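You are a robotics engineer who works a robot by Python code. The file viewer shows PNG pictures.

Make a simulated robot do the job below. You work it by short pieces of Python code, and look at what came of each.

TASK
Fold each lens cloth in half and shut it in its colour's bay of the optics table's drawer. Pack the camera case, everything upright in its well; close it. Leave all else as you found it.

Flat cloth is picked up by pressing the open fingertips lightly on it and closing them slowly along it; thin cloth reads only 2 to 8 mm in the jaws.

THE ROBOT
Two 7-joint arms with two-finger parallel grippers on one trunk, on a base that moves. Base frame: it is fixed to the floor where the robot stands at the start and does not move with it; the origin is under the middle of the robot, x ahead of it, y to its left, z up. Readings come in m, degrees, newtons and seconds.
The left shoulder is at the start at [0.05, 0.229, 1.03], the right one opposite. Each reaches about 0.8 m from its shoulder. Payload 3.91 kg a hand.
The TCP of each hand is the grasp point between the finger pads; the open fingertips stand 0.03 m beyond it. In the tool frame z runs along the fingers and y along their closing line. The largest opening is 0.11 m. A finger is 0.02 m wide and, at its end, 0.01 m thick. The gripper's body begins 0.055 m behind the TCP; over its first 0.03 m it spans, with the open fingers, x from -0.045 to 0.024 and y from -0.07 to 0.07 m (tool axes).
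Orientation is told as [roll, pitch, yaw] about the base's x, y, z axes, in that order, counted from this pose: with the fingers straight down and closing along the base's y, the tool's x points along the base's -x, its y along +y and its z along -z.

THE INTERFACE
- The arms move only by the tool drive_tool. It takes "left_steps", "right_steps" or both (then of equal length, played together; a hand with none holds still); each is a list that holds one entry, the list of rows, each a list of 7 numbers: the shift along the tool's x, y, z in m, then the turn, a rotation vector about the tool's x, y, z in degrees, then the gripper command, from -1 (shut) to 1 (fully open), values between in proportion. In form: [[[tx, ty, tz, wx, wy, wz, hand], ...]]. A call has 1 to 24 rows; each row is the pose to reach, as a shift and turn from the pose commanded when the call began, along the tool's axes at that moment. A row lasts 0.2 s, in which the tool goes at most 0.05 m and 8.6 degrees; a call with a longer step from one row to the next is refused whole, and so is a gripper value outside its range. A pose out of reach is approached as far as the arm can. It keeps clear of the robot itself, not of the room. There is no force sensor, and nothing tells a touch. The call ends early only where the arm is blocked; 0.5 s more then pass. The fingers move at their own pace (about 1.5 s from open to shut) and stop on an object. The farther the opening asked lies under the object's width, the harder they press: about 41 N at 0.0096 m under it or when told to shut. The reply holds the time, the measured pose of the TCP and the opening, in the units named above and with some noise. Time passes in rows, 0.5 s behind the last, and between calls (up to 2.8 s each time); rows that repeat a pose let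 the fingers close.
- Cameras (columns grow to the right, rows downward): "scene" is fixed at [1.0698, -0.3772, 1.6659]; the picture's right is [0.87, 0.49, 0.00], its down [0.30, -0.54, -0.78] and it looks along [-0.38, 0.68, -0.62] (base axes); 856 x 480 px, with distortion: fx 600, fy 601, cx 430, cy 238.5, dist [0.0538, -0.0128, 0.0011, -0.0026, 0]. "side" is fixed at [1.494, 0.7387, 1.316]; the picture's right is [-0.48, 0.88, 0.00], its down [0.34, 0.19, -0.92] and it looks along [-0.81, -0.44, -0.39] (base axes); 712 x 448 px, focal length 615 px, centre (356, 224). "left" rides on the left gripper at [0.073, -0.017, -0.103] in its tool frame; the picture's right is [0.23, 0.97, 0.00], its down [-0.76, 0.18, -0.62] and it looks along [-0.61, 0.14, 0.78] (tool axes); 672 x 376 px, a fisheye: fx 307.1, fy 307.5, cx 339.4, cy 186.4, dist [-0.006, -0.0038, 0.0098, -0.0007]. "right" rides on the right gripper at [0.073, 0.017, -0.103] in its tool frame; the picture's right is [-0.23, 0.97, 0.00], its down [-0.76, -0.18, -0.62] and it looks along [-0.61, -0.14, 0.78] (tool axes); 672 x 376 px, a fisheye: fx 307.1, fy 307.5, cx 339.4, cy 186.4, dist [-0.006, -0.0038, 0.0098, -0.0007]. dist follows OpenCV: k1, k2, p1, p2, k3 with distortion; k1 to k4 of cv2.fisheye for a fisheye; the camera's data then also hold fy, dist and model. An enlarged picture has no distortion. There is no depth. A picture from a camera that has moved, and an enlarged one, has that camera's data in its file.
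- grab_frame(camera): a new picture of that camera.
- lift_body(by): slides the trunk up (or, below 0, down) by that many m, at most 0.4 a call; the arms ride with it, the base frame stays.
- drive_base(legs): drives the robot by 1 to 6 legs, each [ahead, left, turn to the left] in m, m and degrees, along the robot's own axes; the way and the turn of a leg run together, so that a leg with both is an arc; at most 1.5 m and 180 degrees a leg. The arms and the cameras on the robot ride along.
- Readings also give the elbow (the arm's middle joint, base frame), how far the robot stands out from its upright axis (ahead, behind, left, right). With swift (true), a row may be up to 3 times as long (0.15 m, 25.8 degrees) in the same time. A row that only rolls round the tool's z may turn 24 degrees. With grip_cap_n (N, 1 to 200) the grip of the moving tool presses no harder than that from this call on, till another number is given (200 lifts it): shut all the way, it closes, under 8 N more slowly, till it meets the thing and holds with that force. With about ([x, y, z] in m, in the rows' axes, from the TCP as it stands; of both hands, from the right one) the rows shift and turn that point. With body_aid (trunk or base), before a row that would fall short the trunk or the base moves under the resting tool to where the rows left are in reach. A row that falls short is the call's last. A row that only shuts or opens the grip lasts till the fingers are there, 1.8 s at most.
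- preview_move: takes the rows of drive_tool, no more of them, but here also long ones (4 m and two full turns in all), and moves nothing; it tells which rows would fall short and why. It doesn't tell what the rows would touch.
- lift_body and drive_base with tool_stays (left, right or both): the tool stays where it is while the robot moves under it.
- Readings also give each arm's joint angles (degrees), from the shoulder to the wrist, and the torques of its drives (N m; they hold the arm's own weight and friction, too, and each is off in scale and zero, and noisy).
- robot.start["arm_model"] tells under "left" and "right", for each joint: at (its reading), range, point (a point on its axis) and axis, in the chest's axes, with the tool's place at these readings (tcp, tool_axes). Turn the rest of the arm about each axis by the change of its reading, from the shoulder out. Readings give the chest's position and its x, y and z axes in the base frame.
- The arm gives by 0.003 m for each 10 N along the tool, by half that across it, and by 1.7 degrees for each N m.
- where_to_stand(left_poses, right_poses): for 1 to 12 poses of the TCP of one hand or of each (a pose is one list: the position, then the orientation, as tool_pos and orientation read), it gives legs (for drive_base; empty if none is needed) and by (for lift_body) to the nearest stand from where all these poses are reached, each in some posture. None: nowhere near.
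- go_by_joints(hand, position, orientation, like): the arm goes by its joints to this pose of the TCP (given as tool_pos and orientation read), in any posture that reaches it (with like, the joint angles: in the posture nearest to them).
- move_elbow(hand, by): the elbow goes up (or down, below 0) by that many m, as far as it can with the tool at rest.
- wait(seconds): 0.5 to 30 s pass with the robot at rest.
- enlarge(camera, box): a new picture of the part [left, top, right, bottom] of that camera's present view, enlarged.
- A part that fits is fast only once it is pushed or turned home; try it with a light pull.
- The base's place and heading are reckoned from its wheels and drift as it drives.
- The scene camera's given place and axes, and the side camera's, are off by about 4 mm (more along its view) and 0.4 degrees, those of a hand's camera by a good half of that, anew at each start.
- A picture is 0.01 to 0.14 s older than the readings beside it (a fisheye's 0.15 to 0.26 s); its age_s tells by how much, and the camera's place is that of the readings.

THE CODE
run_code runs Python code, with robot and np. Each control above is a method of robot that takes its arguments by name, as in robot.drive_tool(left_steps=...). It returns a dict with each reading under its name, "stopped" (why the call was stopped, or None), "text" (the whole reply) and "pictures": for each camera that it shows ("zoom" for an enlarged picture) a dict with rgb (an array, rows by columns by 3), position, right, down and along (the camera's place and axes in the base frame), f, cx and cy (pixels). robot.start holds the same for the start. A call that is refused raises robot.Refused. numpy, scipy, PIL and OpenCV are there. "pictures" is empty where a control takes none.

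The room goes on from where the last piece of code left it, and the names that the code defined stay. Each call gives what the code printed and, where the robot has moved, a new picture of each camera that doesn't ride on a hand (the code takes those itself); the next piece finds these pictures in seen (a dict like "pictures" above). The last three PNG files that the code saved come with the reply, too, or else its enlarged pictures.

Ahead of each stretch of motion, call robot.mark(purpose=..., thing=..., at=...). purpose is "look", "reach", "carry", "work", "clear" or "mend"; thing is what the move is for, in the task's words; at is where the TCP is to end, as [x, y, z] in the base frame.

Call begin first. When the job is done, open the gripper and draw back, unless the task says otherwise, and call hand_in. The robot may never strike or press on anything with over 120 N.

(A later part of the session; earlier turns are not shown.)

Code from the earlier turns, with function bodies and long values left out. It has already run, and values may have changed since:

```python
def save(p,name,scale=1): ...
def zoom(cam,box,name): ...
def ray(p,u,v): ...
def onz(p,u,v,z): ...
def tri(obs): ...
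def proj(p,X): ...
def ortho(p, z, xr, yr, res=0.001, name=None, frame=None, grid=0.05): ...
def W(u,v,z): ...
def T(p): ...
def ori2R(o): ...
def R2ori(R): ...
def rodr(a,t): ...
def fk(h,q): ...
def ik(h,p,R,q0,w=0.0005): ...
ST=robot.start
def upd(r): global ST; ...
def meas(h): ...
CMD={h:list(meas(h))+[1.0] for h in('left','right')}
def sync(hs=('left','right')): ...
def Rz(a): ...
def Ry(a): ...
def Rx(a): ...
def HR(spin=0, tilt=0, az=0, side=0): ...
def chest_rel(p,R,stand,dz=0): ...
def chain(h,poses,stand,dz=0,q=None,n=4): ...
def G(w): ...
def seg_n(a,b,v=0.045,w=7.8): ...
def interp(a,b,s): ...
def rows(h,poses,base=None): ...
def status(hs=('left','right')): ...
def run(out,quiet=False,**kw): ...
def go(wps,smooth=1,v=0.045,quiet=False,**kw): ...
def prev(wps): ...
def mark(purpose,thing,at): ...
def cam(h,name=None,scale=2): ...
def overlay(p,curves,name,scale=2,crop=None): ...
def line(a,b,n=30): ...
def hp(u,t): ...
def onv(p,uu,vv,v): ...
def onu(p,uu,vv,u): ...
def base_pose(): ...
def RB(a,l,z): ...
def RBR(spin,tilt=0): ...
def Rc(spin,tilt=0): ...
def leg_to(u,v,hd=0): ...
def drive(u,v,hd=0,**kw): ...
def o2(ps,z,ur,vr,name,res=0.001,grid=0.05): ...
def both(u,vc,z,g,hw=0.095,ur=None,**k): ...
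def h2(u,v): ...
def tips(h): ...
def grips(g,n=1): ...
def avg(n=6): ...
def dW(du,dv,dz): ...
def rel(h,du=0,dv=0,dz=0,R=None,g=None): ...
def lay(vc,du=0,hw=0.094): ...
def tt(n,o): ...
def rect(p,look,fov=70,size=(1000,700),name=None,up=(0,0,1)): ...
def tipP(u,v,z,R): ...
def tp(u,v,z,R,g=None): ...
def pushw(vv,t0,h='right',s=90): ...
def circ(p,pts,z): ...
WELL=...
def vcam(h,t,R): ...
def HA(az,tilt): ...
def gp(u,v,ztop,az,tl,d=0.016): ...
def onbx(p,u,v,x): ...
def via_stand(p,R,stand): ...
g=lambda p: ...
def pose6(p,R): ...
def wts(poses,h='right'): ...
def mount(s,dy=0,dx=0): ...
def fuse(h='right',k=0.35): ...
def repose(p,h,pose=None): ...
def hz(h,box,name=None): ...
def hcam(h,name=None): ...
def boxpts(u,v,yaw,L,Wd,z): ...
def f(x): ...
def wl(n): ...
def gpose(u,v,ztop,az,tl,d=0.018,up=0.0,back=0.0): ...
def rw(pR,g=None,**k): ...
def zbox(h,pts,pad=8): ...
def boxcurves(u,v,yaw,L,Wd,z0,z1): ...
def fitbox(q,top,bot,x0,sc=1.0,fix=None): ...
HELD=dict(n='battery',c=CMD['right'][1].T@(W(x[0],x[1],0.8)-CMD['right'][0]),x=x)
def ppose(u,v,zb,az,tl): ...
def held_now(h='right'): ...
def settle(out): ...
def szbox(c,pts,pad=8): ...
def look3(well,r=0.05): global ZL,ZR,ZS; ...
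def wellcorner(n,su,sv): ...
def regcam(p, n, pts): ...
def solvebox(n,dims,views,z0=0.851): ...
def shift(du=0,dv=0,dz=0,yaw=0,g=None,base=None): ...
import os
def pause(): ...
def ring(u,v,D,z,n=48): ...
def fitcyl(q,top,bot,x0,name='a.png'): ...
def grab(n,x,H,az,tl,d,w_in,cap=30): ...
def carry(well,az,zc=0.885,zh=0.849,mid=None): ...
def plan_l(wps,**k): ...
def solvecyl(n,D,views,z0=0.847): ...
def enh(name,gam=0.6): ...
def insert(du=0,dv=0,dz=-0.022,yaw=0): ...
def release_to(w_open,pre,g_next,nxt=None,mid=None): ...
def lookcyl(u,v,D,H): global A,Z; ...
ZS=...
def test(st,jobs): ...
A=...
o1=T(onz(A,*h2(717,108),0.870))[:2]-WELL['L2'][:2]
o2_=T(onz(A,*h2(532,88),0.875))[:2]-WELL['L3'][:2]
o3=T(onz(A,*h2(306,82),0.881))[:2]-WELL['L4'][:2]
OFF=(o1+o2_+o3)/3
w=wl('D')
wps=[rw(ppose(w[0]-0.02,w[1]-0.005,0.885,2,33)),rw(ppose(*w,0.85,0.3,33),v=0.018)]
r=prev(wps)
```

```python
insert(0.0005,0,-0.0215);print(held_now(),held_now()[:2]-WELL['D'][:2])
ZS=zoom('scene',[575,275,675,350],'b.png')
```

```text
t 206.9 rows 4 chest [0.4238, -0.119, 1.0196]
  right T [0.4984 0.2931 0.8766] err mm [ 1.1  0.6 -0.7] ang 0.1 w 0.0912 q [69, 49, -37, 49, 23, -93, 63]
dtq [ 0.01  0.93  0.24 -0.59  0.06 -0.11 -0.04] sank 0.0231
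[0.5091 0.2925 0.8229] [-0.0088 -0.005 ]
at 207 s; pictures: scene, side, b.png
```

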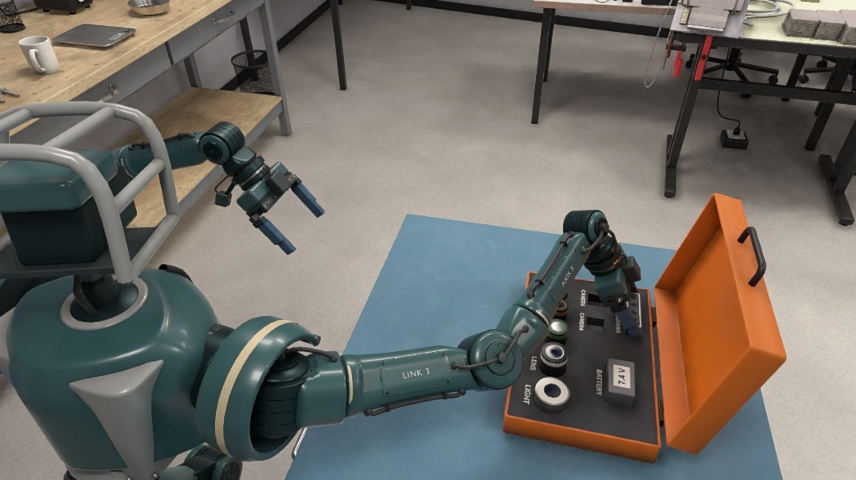

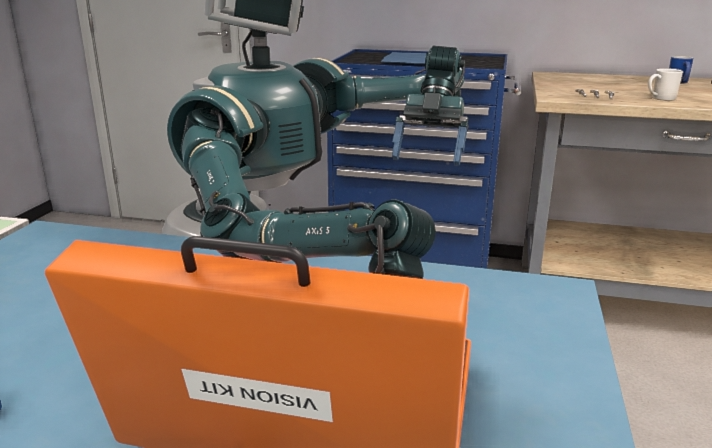

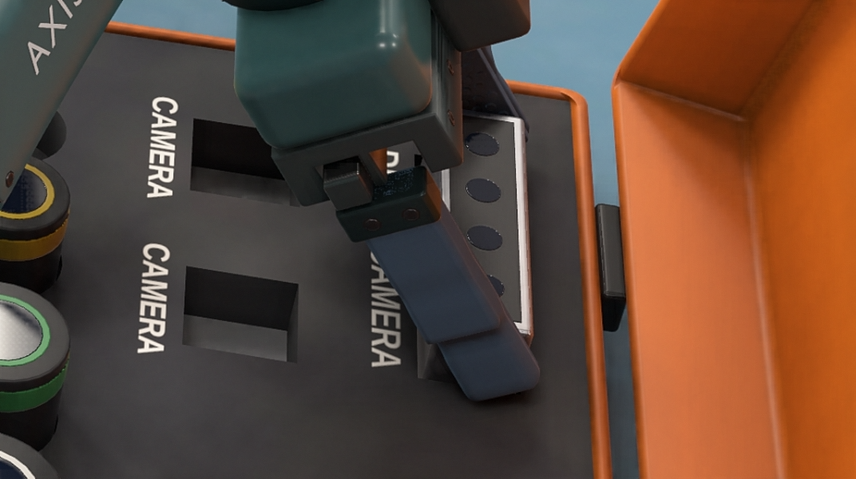

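```python
OFF=np.array([-0.009,-0.005])
release_to(0.104,gpose(0.558,-0.204,0.844,24,27,d=0.015,back=0.055),0.055,nxt='camera',mid=(0.47,0.03))
A=hcam('right','b.png');cv=boxcurves(0.558,-0.204,24,0.029,0.029,0.8,0.844)
Z=hz('right',zbox('right',np.vstack(cv),22));overlay(Z,cv,'a.png',scale=1.5);enh('a.png',0.75);print(T(ST['right_elbow']))
```

```text
every row is in reach
t 211.5 rows 14 chest [0.4244, -0.1197, 1.0186]
  right T [ 0.526  -0.2193  0.9047] err mm [-0.2 -1.1 -0. ] ang 0.1 w 0.0549 q [71, 143, -83, 94, 102, -57, 8]
[ 0.1814 -0.3907  1.0978]
at 212 s; pictures: scene, side, b.png, a.png
```

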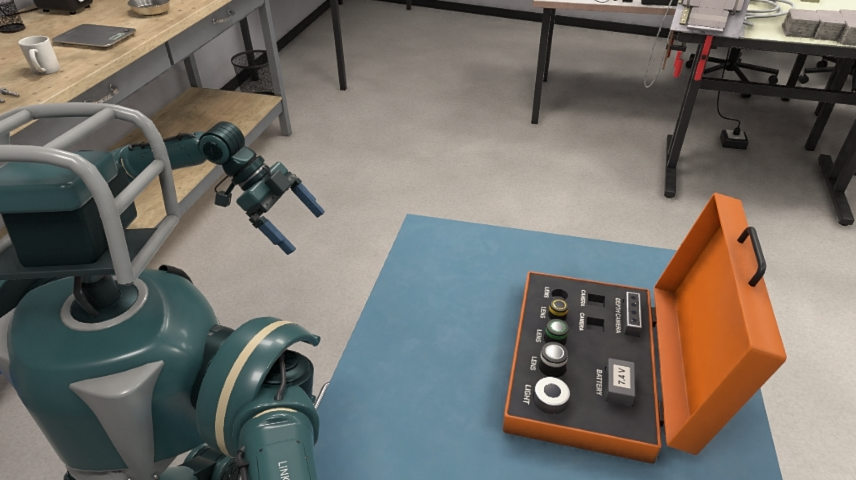

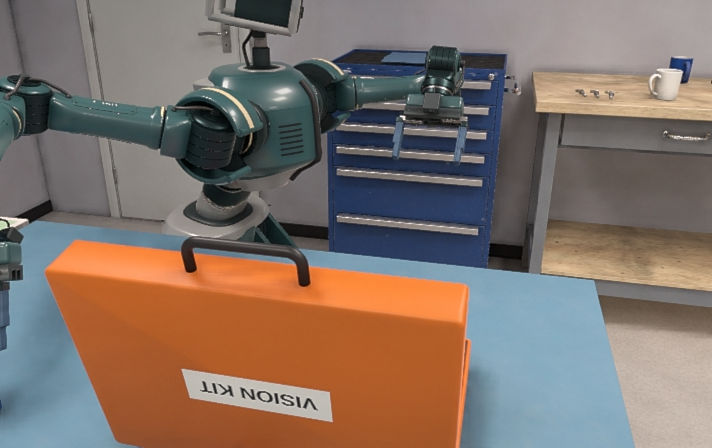

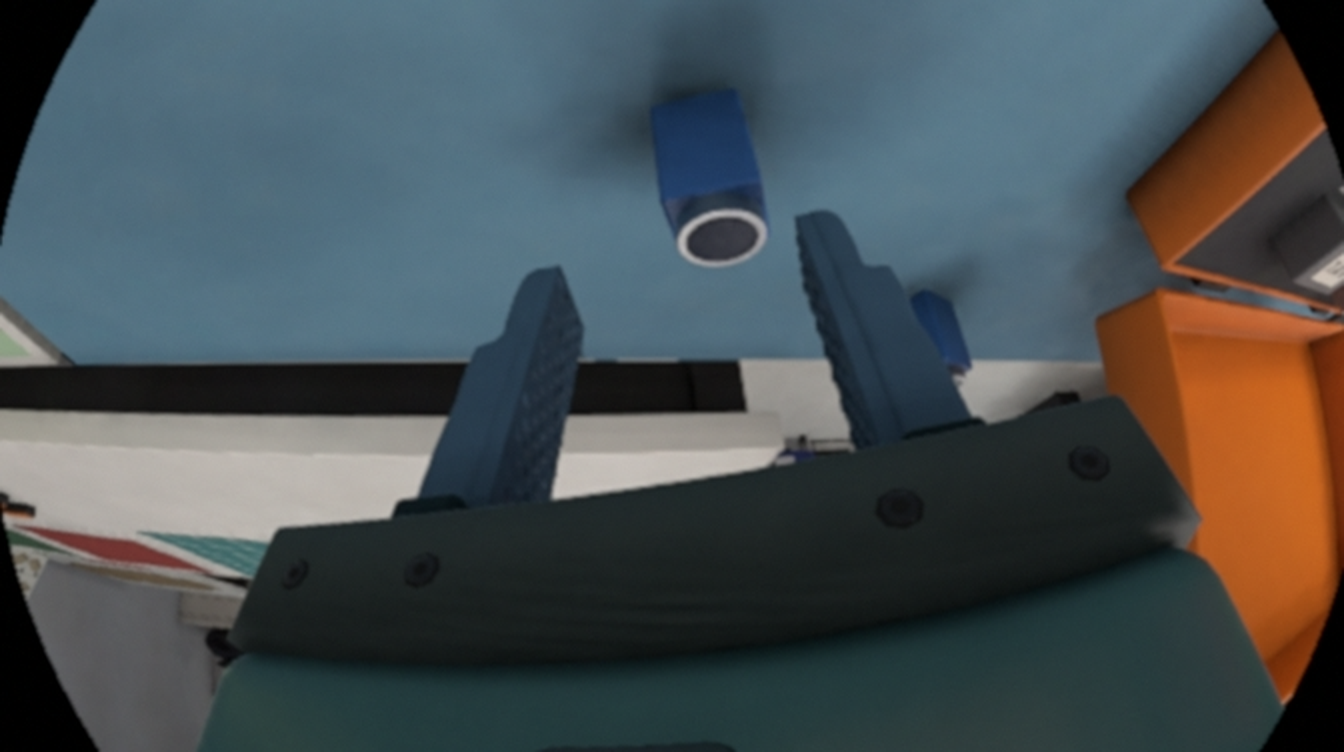

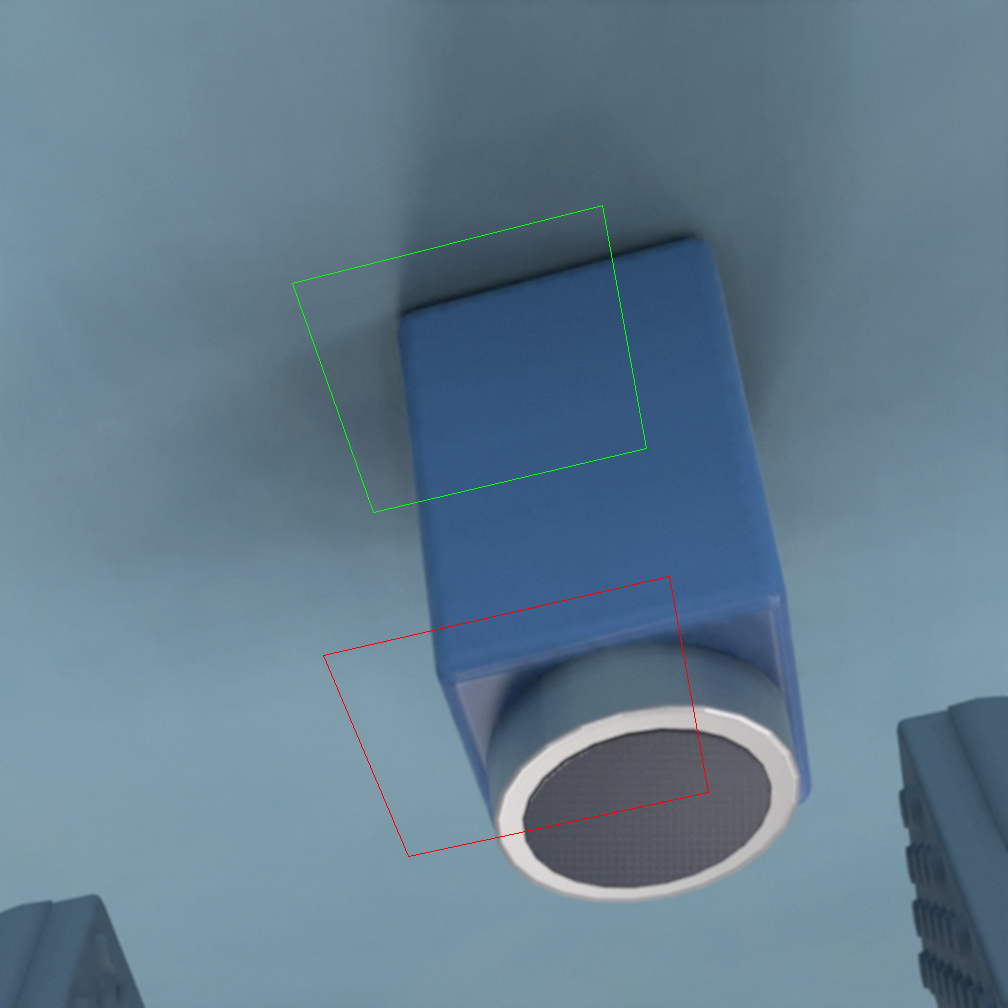

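```python
import inspect
top={0:(438,676),1:(784,594),2:(811,800)}
bot={0:(397,318),1:(710,235)}
x=fitbox(Z,top,bot,[0.558,-0.195,24,0.029,0.029,0.044],1.5)
print(x)
status()
```

```text
box [ 0.5598 -0.1935 24.8079  0.0286  0.0297  0.0432] res 0.8
[ 0.5598 -0.1935 24.8079  0.0286  0.0297  0.0432]
  left T [-0.1317  0.2484  0.9898] err mm [-0.2 -0.1  0.1] ang 0.2 w 0.11 q [93, 32, -71, 109, 103, -69, -5]
  right T [ 0.5261 -0.2191  0.9049] err mm [-0.1 -0.6  0.1] ang 0.2 w 0.0549 q [70, 143, -83, 94, 101, -57, 8]
at 212 s; pictures: none, as the robot has not moved
```

```python
grab('camera',x,x[5],x[2],27,0.015,0.048)
print(ST['right_joint torques'])
```

```text
t 214.5 rows 5 chest [0.4245, -0.1198, 1.0186]
  right T [ 0.5506 -0.1961  0.855 ] err mm [-0.3  1.5  0.1] ang 0.4 w 0.0292 q [72, 136, -90, 89, 98, -52, 10]
[-5.01, 3.0, 6.61, -1.43, 0.06, 0.46, -0.02]
at 215 s; pictures: scene, side
```

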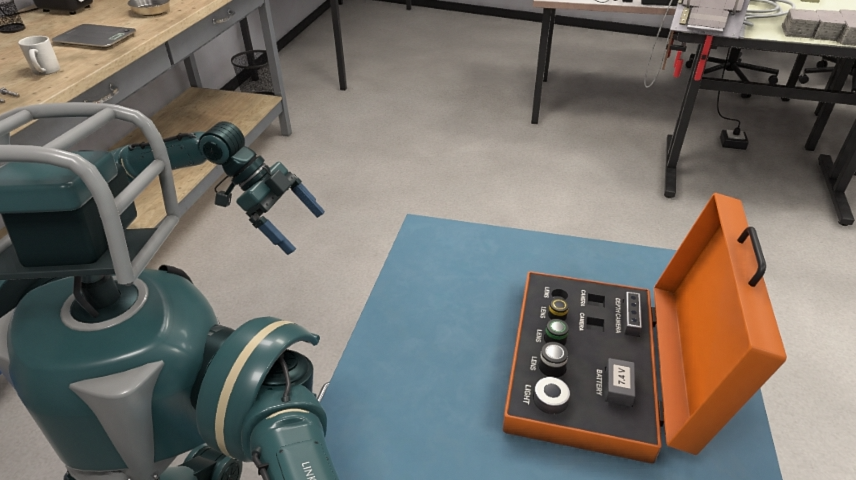

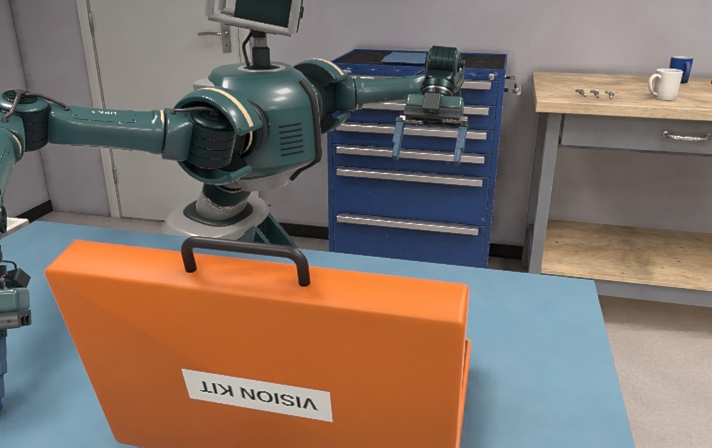

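```python
carry('C1',0.3,zc=0.90,mid=(0.46,0.03))
look3('C1',0.035)
print(held_now())
```

```text
every row is in reach
t 219.1 rows 19 chest [0.4233, -0.12, 1.0211]
  right T [0.4341 0.3238 0.9051] err mm [-0.4  0.5  1.2] ang 0.4 w 0.0292 q [-61, 139, 31, 50, 105, -72, 80]
[0.4441 0.3236 0.8496]
at 220 s; pictures: scene, side, a.png, b.png, c.png
```

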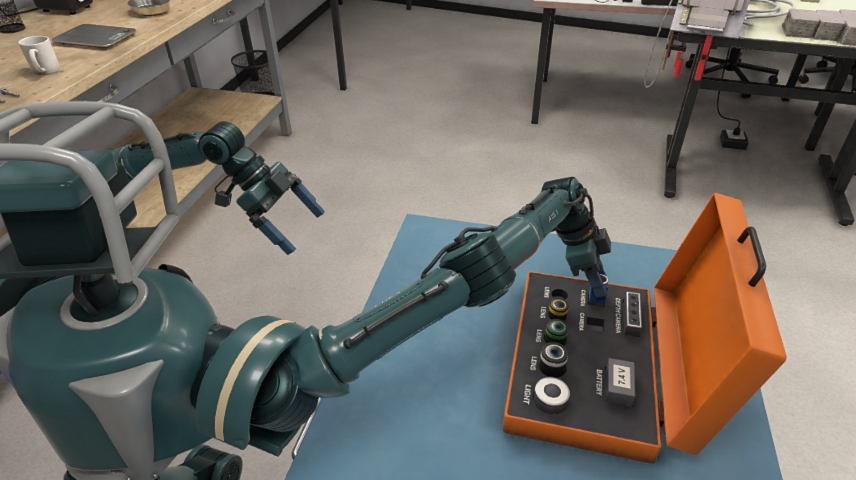

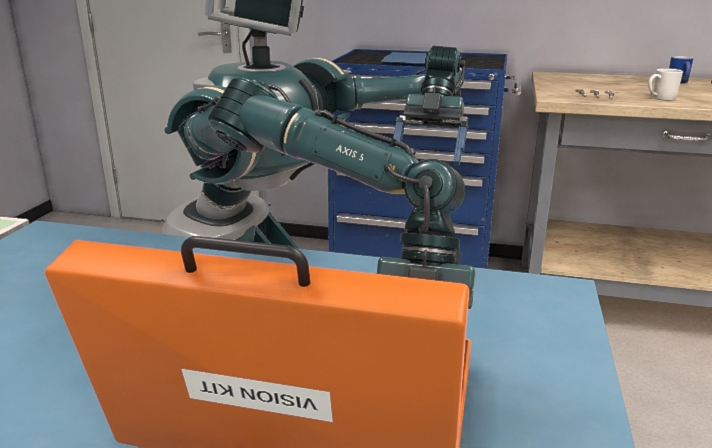

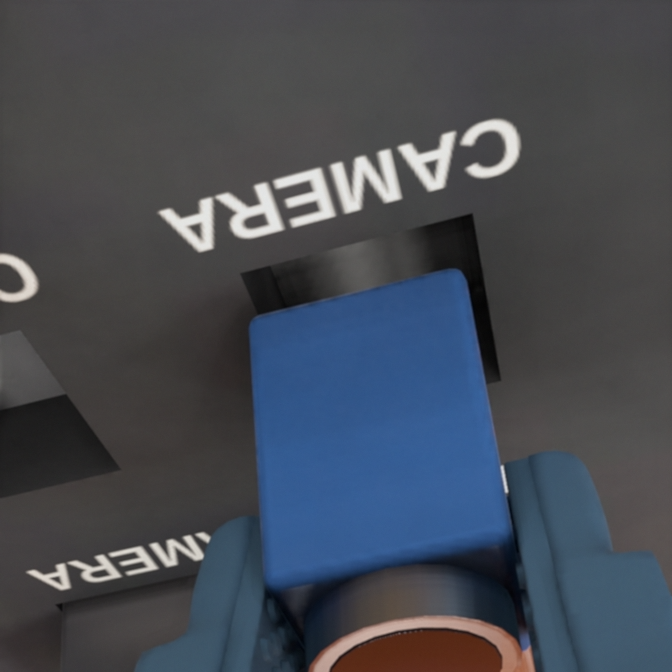

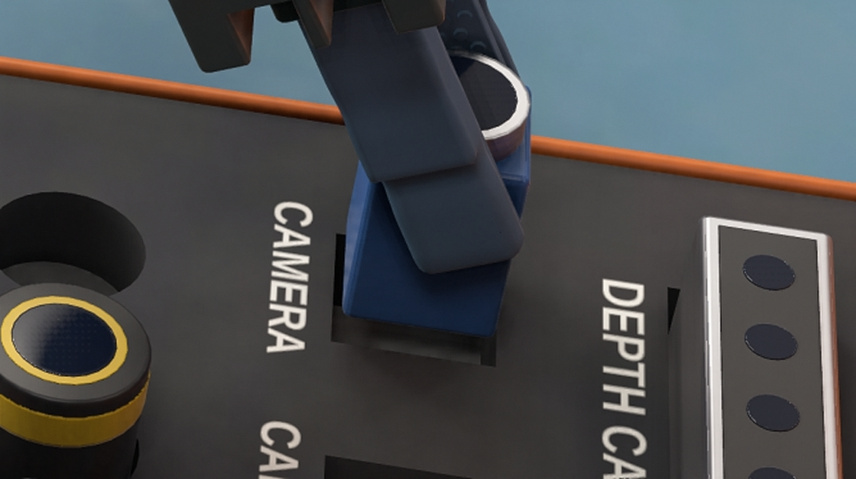

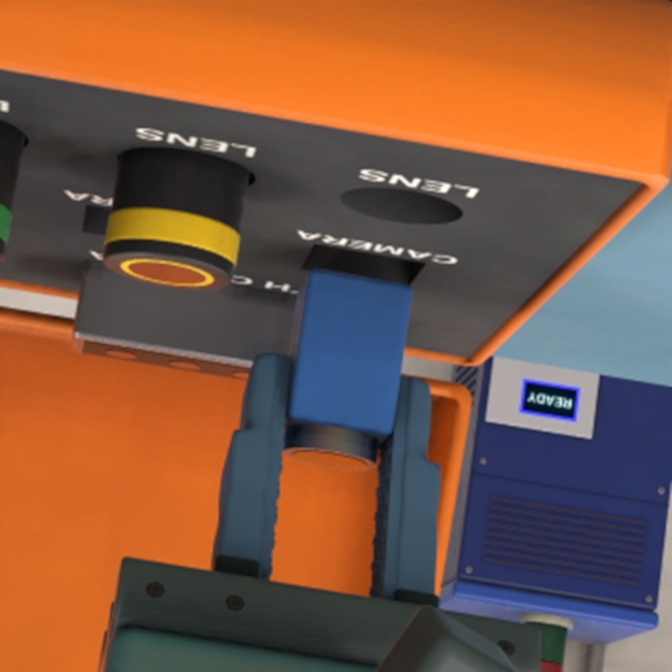

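```python
views=[(ZR,{(-1,-1):(241,273),(-1,1):(472,213),(1,1):(499,380)},{(-1,-1):(248,319),(-1,1):(465,266)}),
       (ZS,{(-1,-1):(331,341),(1,-1):(496,366),(-1,1):(336,234)},{(-1,-1):(341,315),(1,-1):(496,337)})]
s=solvebox('C1',(0.029,0.029),views)
```

```text
shift [-9.3 -4.1] rot -0.6 scale 1.004
  shift [-0.   0.2] rot -1.0 scale 0.993
offset mm [-0.3 -1. ] z 0.8493 yaw -0.16 res [ 0.6 -0.2 -0.7  0.1  0.7 -0.2 -0.8 -0.  -0.2 -0. ]
at 220 s; pictures: none, as the robot has not moved
```

```python
insert(0.0003,0.0009,-0.0262)
look3('C1',0.035)
print(held_now())
```

```text
t 221.0 rows 5 chest [0.4232, -0.12, 1.0211]
  right T [0.4335 0.3247 0.8778] err mm [-1.1  0.3 -0.5] ang 0.1 w 0.0292 q [-63, 139, 31, 50, 104, -69, 82]
dtq [-0.64 -0.9   0.13  0.09  0.06 -0.01 -0.02] sank 0.0278
[0.4444 0.3245 0.8234]
at 221 s; pictures: scene, side, a.png, b.png, c.png
```

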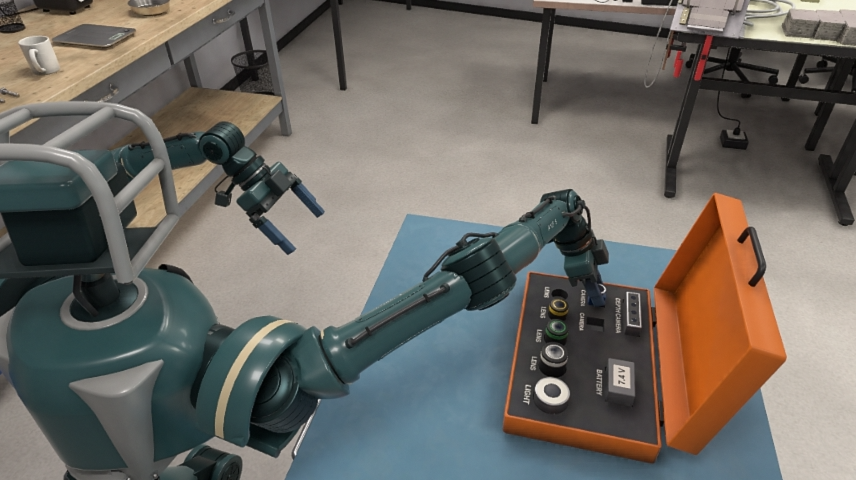

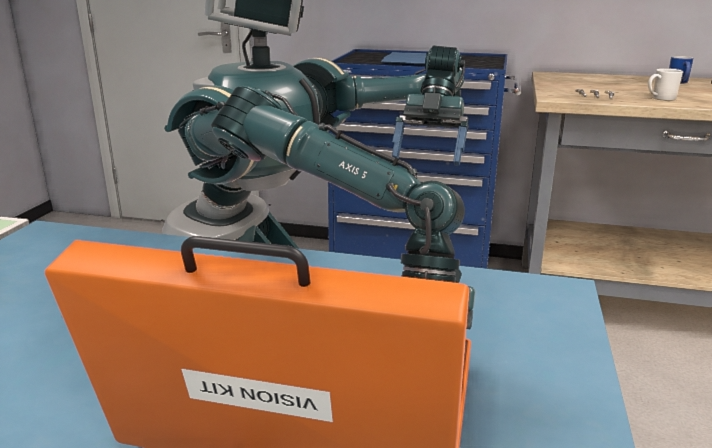

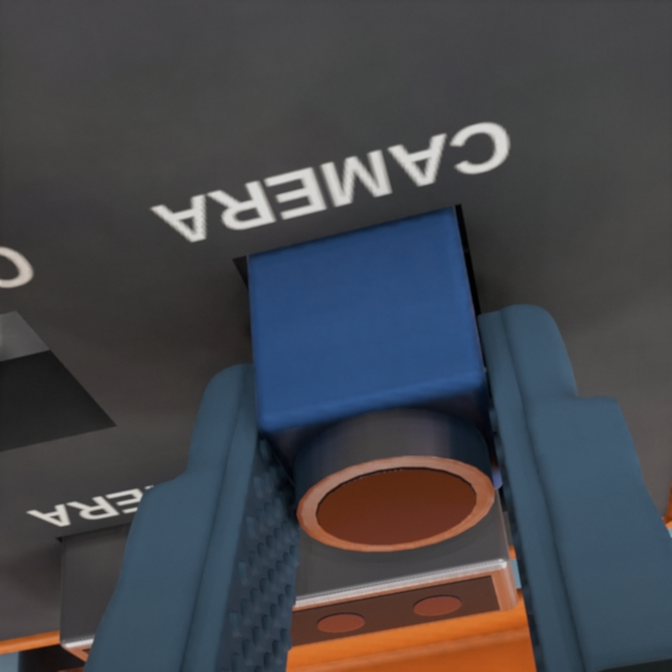

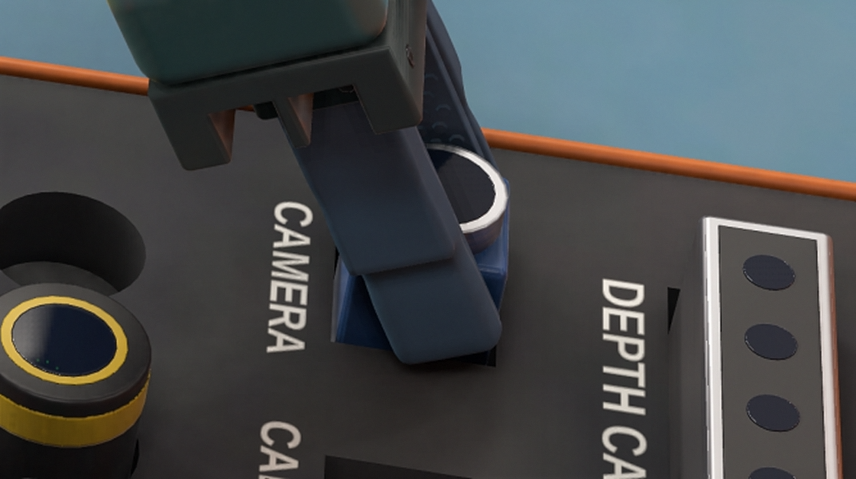

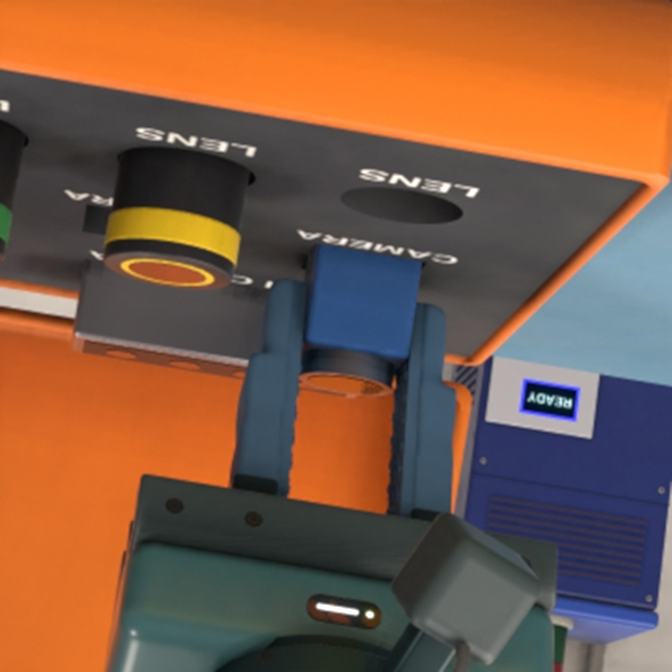

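```python
p,R=CMD['right'][:2]
pre=gpose(0.662,-0.038,0.844,67.5,41,d=0.015,back=0.055)
g=gpose(0.662,-0.038,0.844,67.5,41,d=0.015)
print(T(pre[0]),T(g[0]))
up=(p-0.028*R[:,2]+dW(0,0,0.016),R)
mid=(W(0.47,-0.06,0.94),interp([*up,0],[*pre,0],0.5)[1])
r=prev([rw(up,0),rw(mid,0),rw(pre,0),rw(g,0)])
print({k:v for k,v in r.items() if k not in('pictures','text')})
print([ (j['range']) for j in robot.start['arm_model']['right']['joints']] if 'joints' in robot.start['arm_model']['right'] else robot.start['arm_model']['right'])
```

```text
[ 0.6432 -0.0835  0.8932] [ 0.657  -0.0502  0.8516]
every row is in reach
{'stopped': None, 'every row is in reach': ''}
{'at': [114.39, 18.48, -68.16, 94.83, -61.69, 115.16, -92.57], 'range': [[-66.0, 170.0], [-23.0, 147.0], [-147.0, 147.0], [2.0, 144.0], [-164.0, 164.0], [-115.0, 115.0], [-172.0, 172.0]], 'point': [[0.05, -0.1646, 0.0], [0.05, -0.229, 0.0], [0.1303, -0.2585, 0.0364], [0.3201, -0.3097, 0.1306], [0.3414, -0.2277, 0.1801], [0.3498, -0.0433, 0.2669], [0.3498, -0.0433, 0.2119]], 'axis': [[0.0, -1.0, 0.0], [0.4129, 0.0, -0.9108], [0.8638, -0.317, 0.3916], [-0.4907, -0.3529, 0.7967], [0.0412, 0.9039, 0.4258], [-0.999, 0.0455, 0.0001], [0.0, 0.0006, -1.0]], 'slides': [False, False, False, False, False, False, False], 'tcp': [0.3498, -0.0432, 0.0769], 'tool_axes': [[-1.0, 0.0008, 0.0], [0.0008, 1.0, 0.0006], [0.0, 0.0006, -1.0]]}
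at 221 s; pictures: scene, side
```

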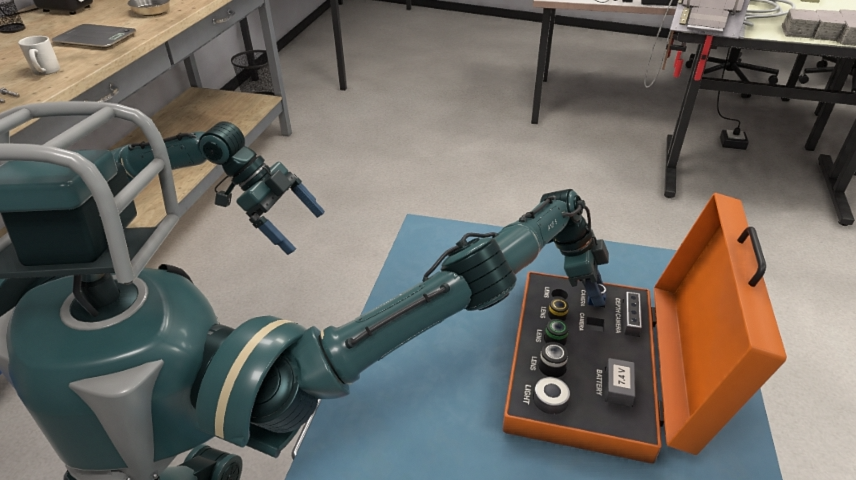

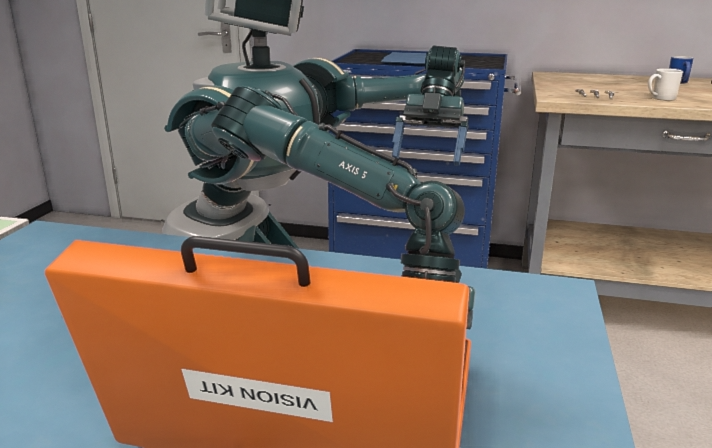

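```python
TL=40
p,R=CMD['right'][:2]
pre=gpose(0.662,-0.038,0.844,67.5,TL,d=0.015,back=0.055)
up=(p-0.028*R[:,2]+dW(0,0,0.016),R)
ori=lambda s:interp([*up,0],[*pre,0],s)[1]
w1=[dict(right=(None,None,G(0.046))),rw(up,G(0.046),v=0.022)]
w2=[rw((W(0.422,0.27,0.94),ori(0.08)),G(0.046)),rw((W(0.455,0.03,0.945),ori(0.5)),G(0.055)),rw((W(0.52,-0.075,0.935),ori(0.78)),G(0.055)),
    rw((W(0.615,-0.095,0.915),ori(0.97)),G(0.055)),rw(pre,G(0.055),v=0.035)]
r=prev(w1+w2+[rw(gpose(0.662,-0.038,0.844,67.5,TL,d=0.015),0)])
assert 'every row is in reach' in r['text']
mark('clear','camera',up[0]); go(w1,smooth=0,quiet=True)
mark('reach','camera',pre[0]+0.055*pre[1][:,2]); go(w2); pause()
A=hcam('right','b.png')
cv=boxcurves(0.662,-0.038,67.5,0.029,0.029,0.8,0.844)
Z=hz('right',zbox('right',np.vstack(cv),18));overlay(Z,cv,'a.png',scale=1.5)
```

```text
every row is in reach
t 226.2 rows 16 chest [0.4232, -0.1201, 1.021]
  right T [ 0.6442 -0.0821  0.8943] err mm [0.7 0.6 0.2] ang 0.1 w 0.0552 q [-24, 72, 82, 44, 68, -89, -55]
at 227 s; pictures: scene, side, b.png, a.png
```

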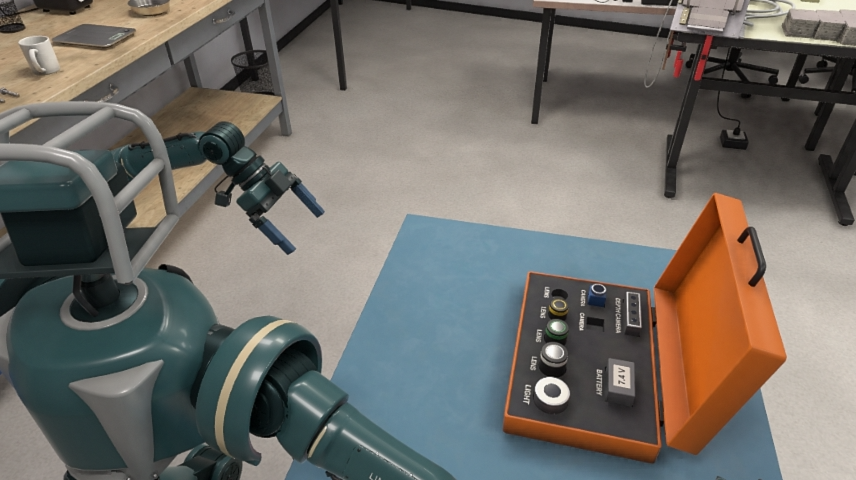

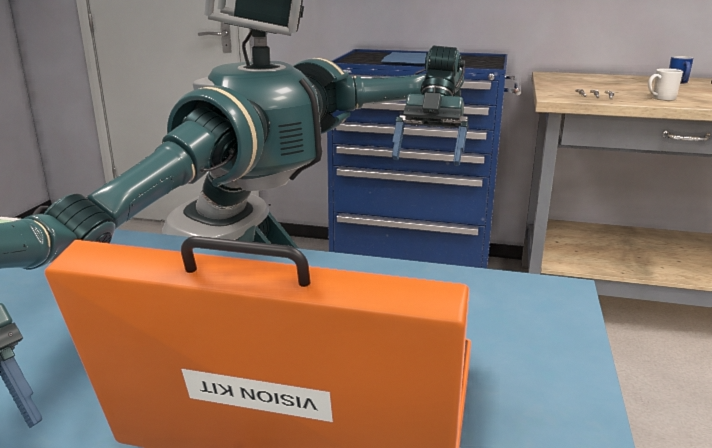

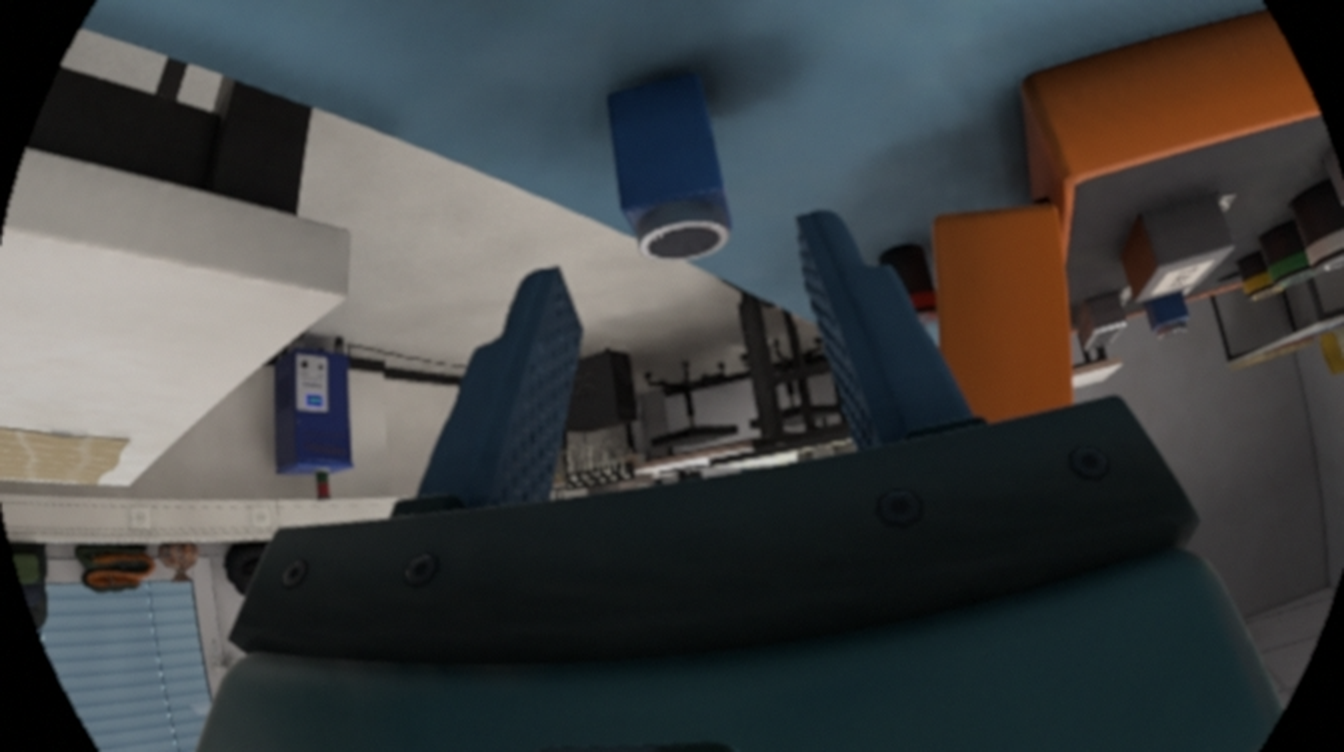

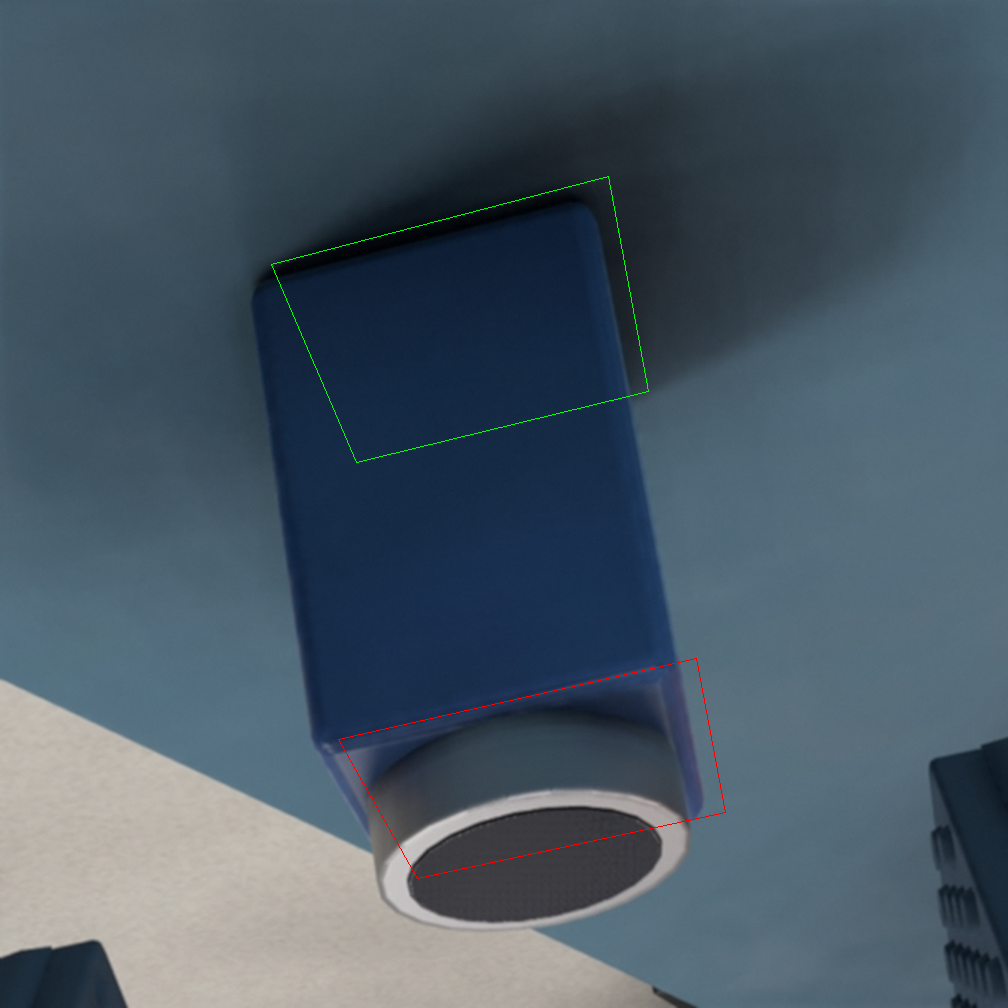

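```python
Zb1=Z
top={0:(316,751),1:(672,667),2:(703,816)}
bot={0:(249,288),1:(591,198)}
x=fitbox(Zb1,top,bot,[0.662,-0.038,67.5,0.029,0.029,0.044],1.5)
xb1=x
Zr1=hz('right',[420,105,495,180],'a.png');enh('a.png',0.7)
print(T(onz(A if 'model' in A else A,903/2,244/2,0.8)), T(A['position']))
```

```text
box [ 0.6646 -0.0373 67.5564  0.0282  0.0295  0.0433] res 1.3
[0.6278 0.1637 0.8   ] [ 0.585  -0.185   0.9251]
at 227 s; pictures: a.png
```

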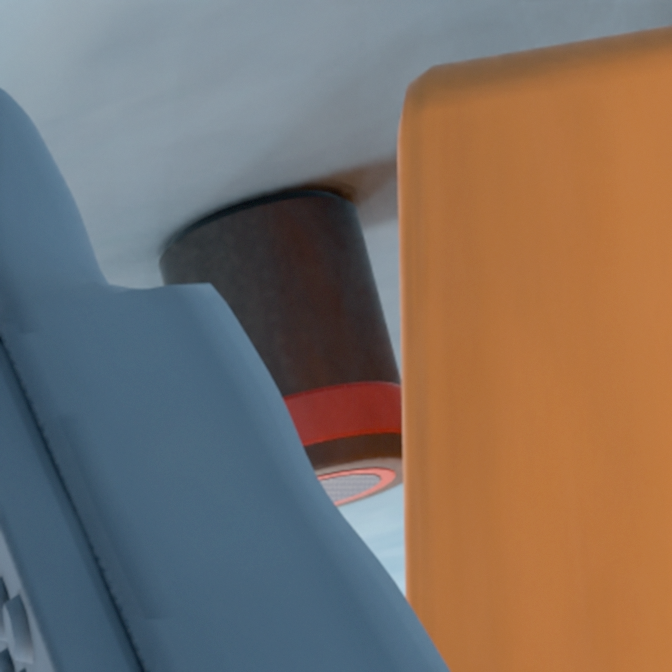

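```python
x=xb1.copy()
# correct the centre for the known 29 mm body (near face measured)
x[:2]+=0.0003*np.array([np.cos(np.radians(67.5)),np.sin(np.radians(67.5))])
grab('camera',x,x[5],x[2],TL,0.015,0.048)
w_=ST['right_opening'] if 'right_opening' in ST else None
print([k for k in ST if 'right' in k], ST.get('right_gripper opening'))
```

```text
t 229.3 rows 5 chest [0.4232, -0.1201, 1.021]
  right T [ 0.658  -0.0515  0.8505] err mm [-1.8 -2.5 -0.8] ang 0.3 w 0.0291 q [-16, 74, 65, 35, 75, -80, -58]
['right_tool_pos', 'right_orientation', 'right_grip_width', 'right_joint angles', 'right_joint torques', 'right_elbow', "right joints allow a turn about the tool's z of"] None
at 229 s; pictures: scene, side
```

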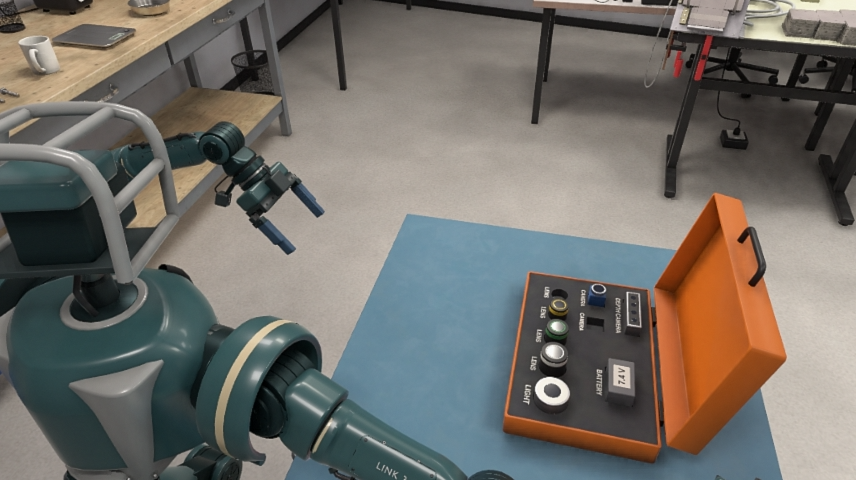

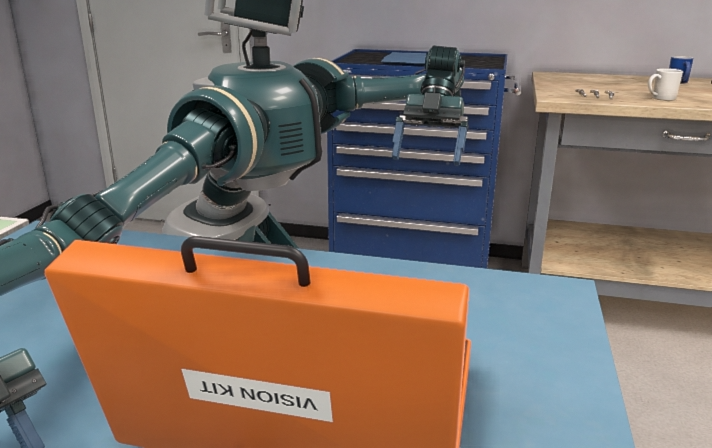

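```python
Zr2=hz('right',zbox('right',np.vstack([ring(0.63,0.18,0.03,0.8),ring(0.63,0.18,0.03,0.85)]),16),'d.png')
# item's place in the hand from the measured pose
pm,Rm=meas('right')[:2]
HELD['c']=CMD['right'][1].T@(W(x[0],x[1],0.8)-pm)
w=wl('C2');a0=HELD['az'];p=held_now()
wps=[rw(ppose(p[0]-0.003,p[1]-0.002,0.83,a0,TL),v=0.03),rw(ppose(0.63,-0.05,0.885,a0+2,TL)),rw(ppose(0.50,-0.055,0.905,80,TL)),
     rw(ppose(0.448,0.02,0.91,88,TL)),rw(ppose(w[0],w[1]-0.012,0.897,90,TL)),rw(ppose(*w,0.849,90,TL),v=0.018)]
r=prev(wps+[rw(ppose(*w,0.822,90,TL))])
assert 'every row is in reach' in r['text']
mark('carry','camera',ppose(*w,0.822,90,TL)[0]); go(wps); pause()
look3('C2',0.035);print(held_now())
```

```text
every row is in reach
t 233.1 rows 17 chest [0.4237, -0.1195, 1.0188]
  right T [0.4436 0.2409 0.8994] err mm [-0.6 -1.6 -0.1] ang 0.3 w 0.0291 q [-38, 94, 39, 78, 108, -54, -24]
[0.4447 0.2578 0.8491]
at 234 s; pictures: scene, side, a.png, b.png, c.png
```

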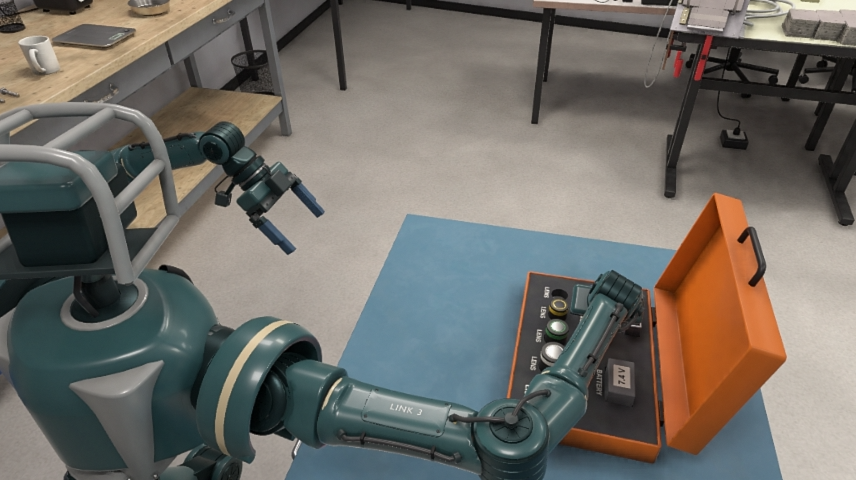

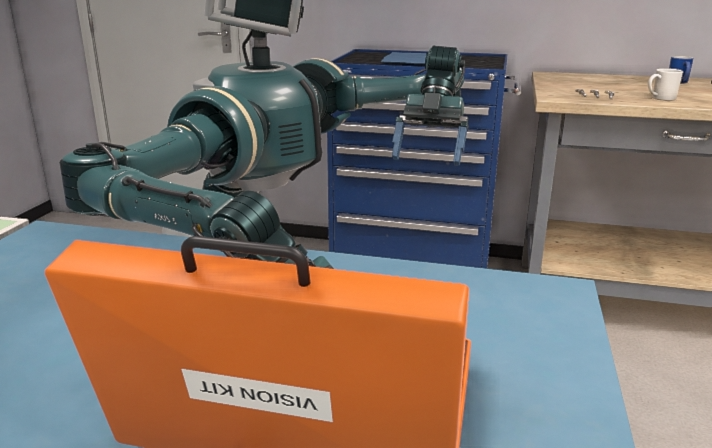

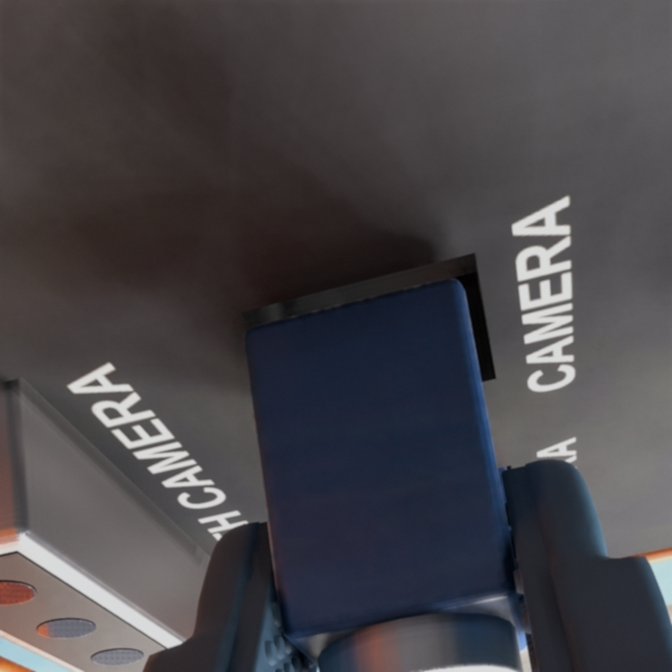

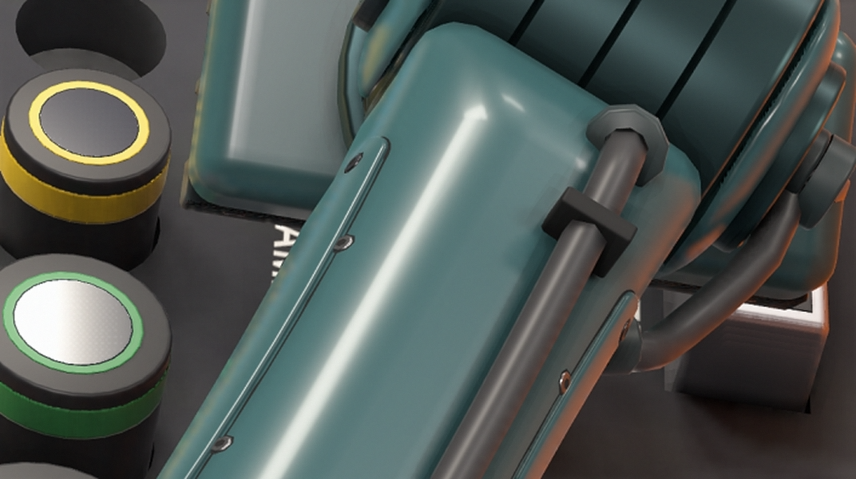

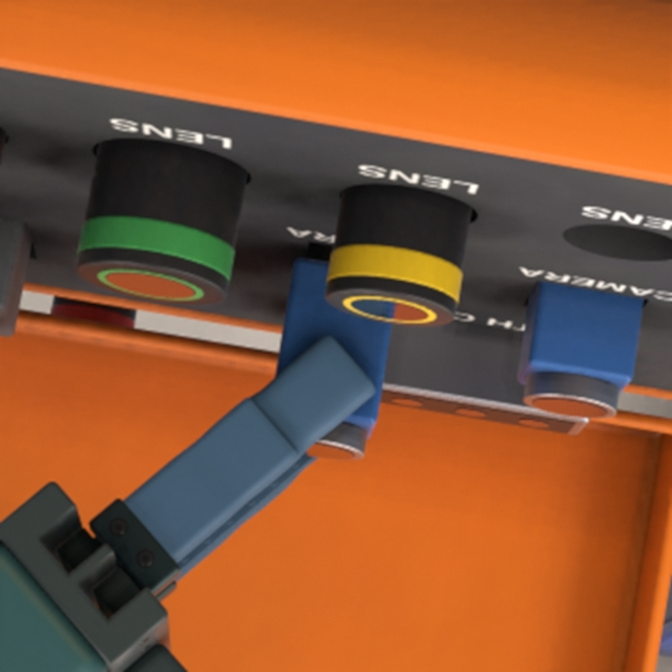

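```python
w=wl('C2')
ZL2=zoom('left',szbox('left',np.vstack(boxcurves(w[0]-0.016,w[1]-0.012,0,0.01,0.04,0.836,0.865)),2),'c.png');enh('c.png',0.6)
views=[(ZR,{(1,-1):(243,312),(-1,-1):(476,253),(-1,1):(496,378)},{(1,-1):(244,329),(-1,-1):(462,277)})]
s=solvebox('C2',(0.029,0.029),views,z0=0.849)
print(T(ZL['position']))
for nm,uv,z in(('well',(309,242),0.842),):
    print(nm,T(onz(ZL,*uv,z)),T(onu(ZL,*uv,w[0]-0.016)))
for uv in((293,257),(278,372),(386,340),(378,420)):
    print(uv,T(onu(ZL,*uv,w[0]-0.0145)))
print('C1 cam',[T(onu(ZL,*uv,wl('C1')[0]-0.0145)) for uv in((535,283),(641,298),(526,365),(634,375))])
```

```text
shift [-10.6   1.5] rot -0.3 scale 1.035
offset mm [ 0.6 -9.9] z 0.8504 yaw -0.79 res [ 0.  -0.  -0.   0.   0.1 -0. ]
[-0.2539  0.2408  1.0219]
well [0.4492 0.2479 0.842 ] [-0.1138  0.2011  0.8472]
(293, 257) [-0.1134  0.1971  0.8519]
(278, 372) [-0.1131  0.1982  0.885 ]
(386, 340) [-0.1057  0.2255  0.8709]
(378, 420) [-0.1054  0.2267  0.8938]
C1 cam [array([-0.096 ,  0.2634,  0.8477]), array([-0.088 ,  0.2929,  0.8468]), array([-0.0958,  0.2641,  0.8715]), array([-0.0877,  0.2938,  0.8692])]
at 234 s; pictures: c.png
```

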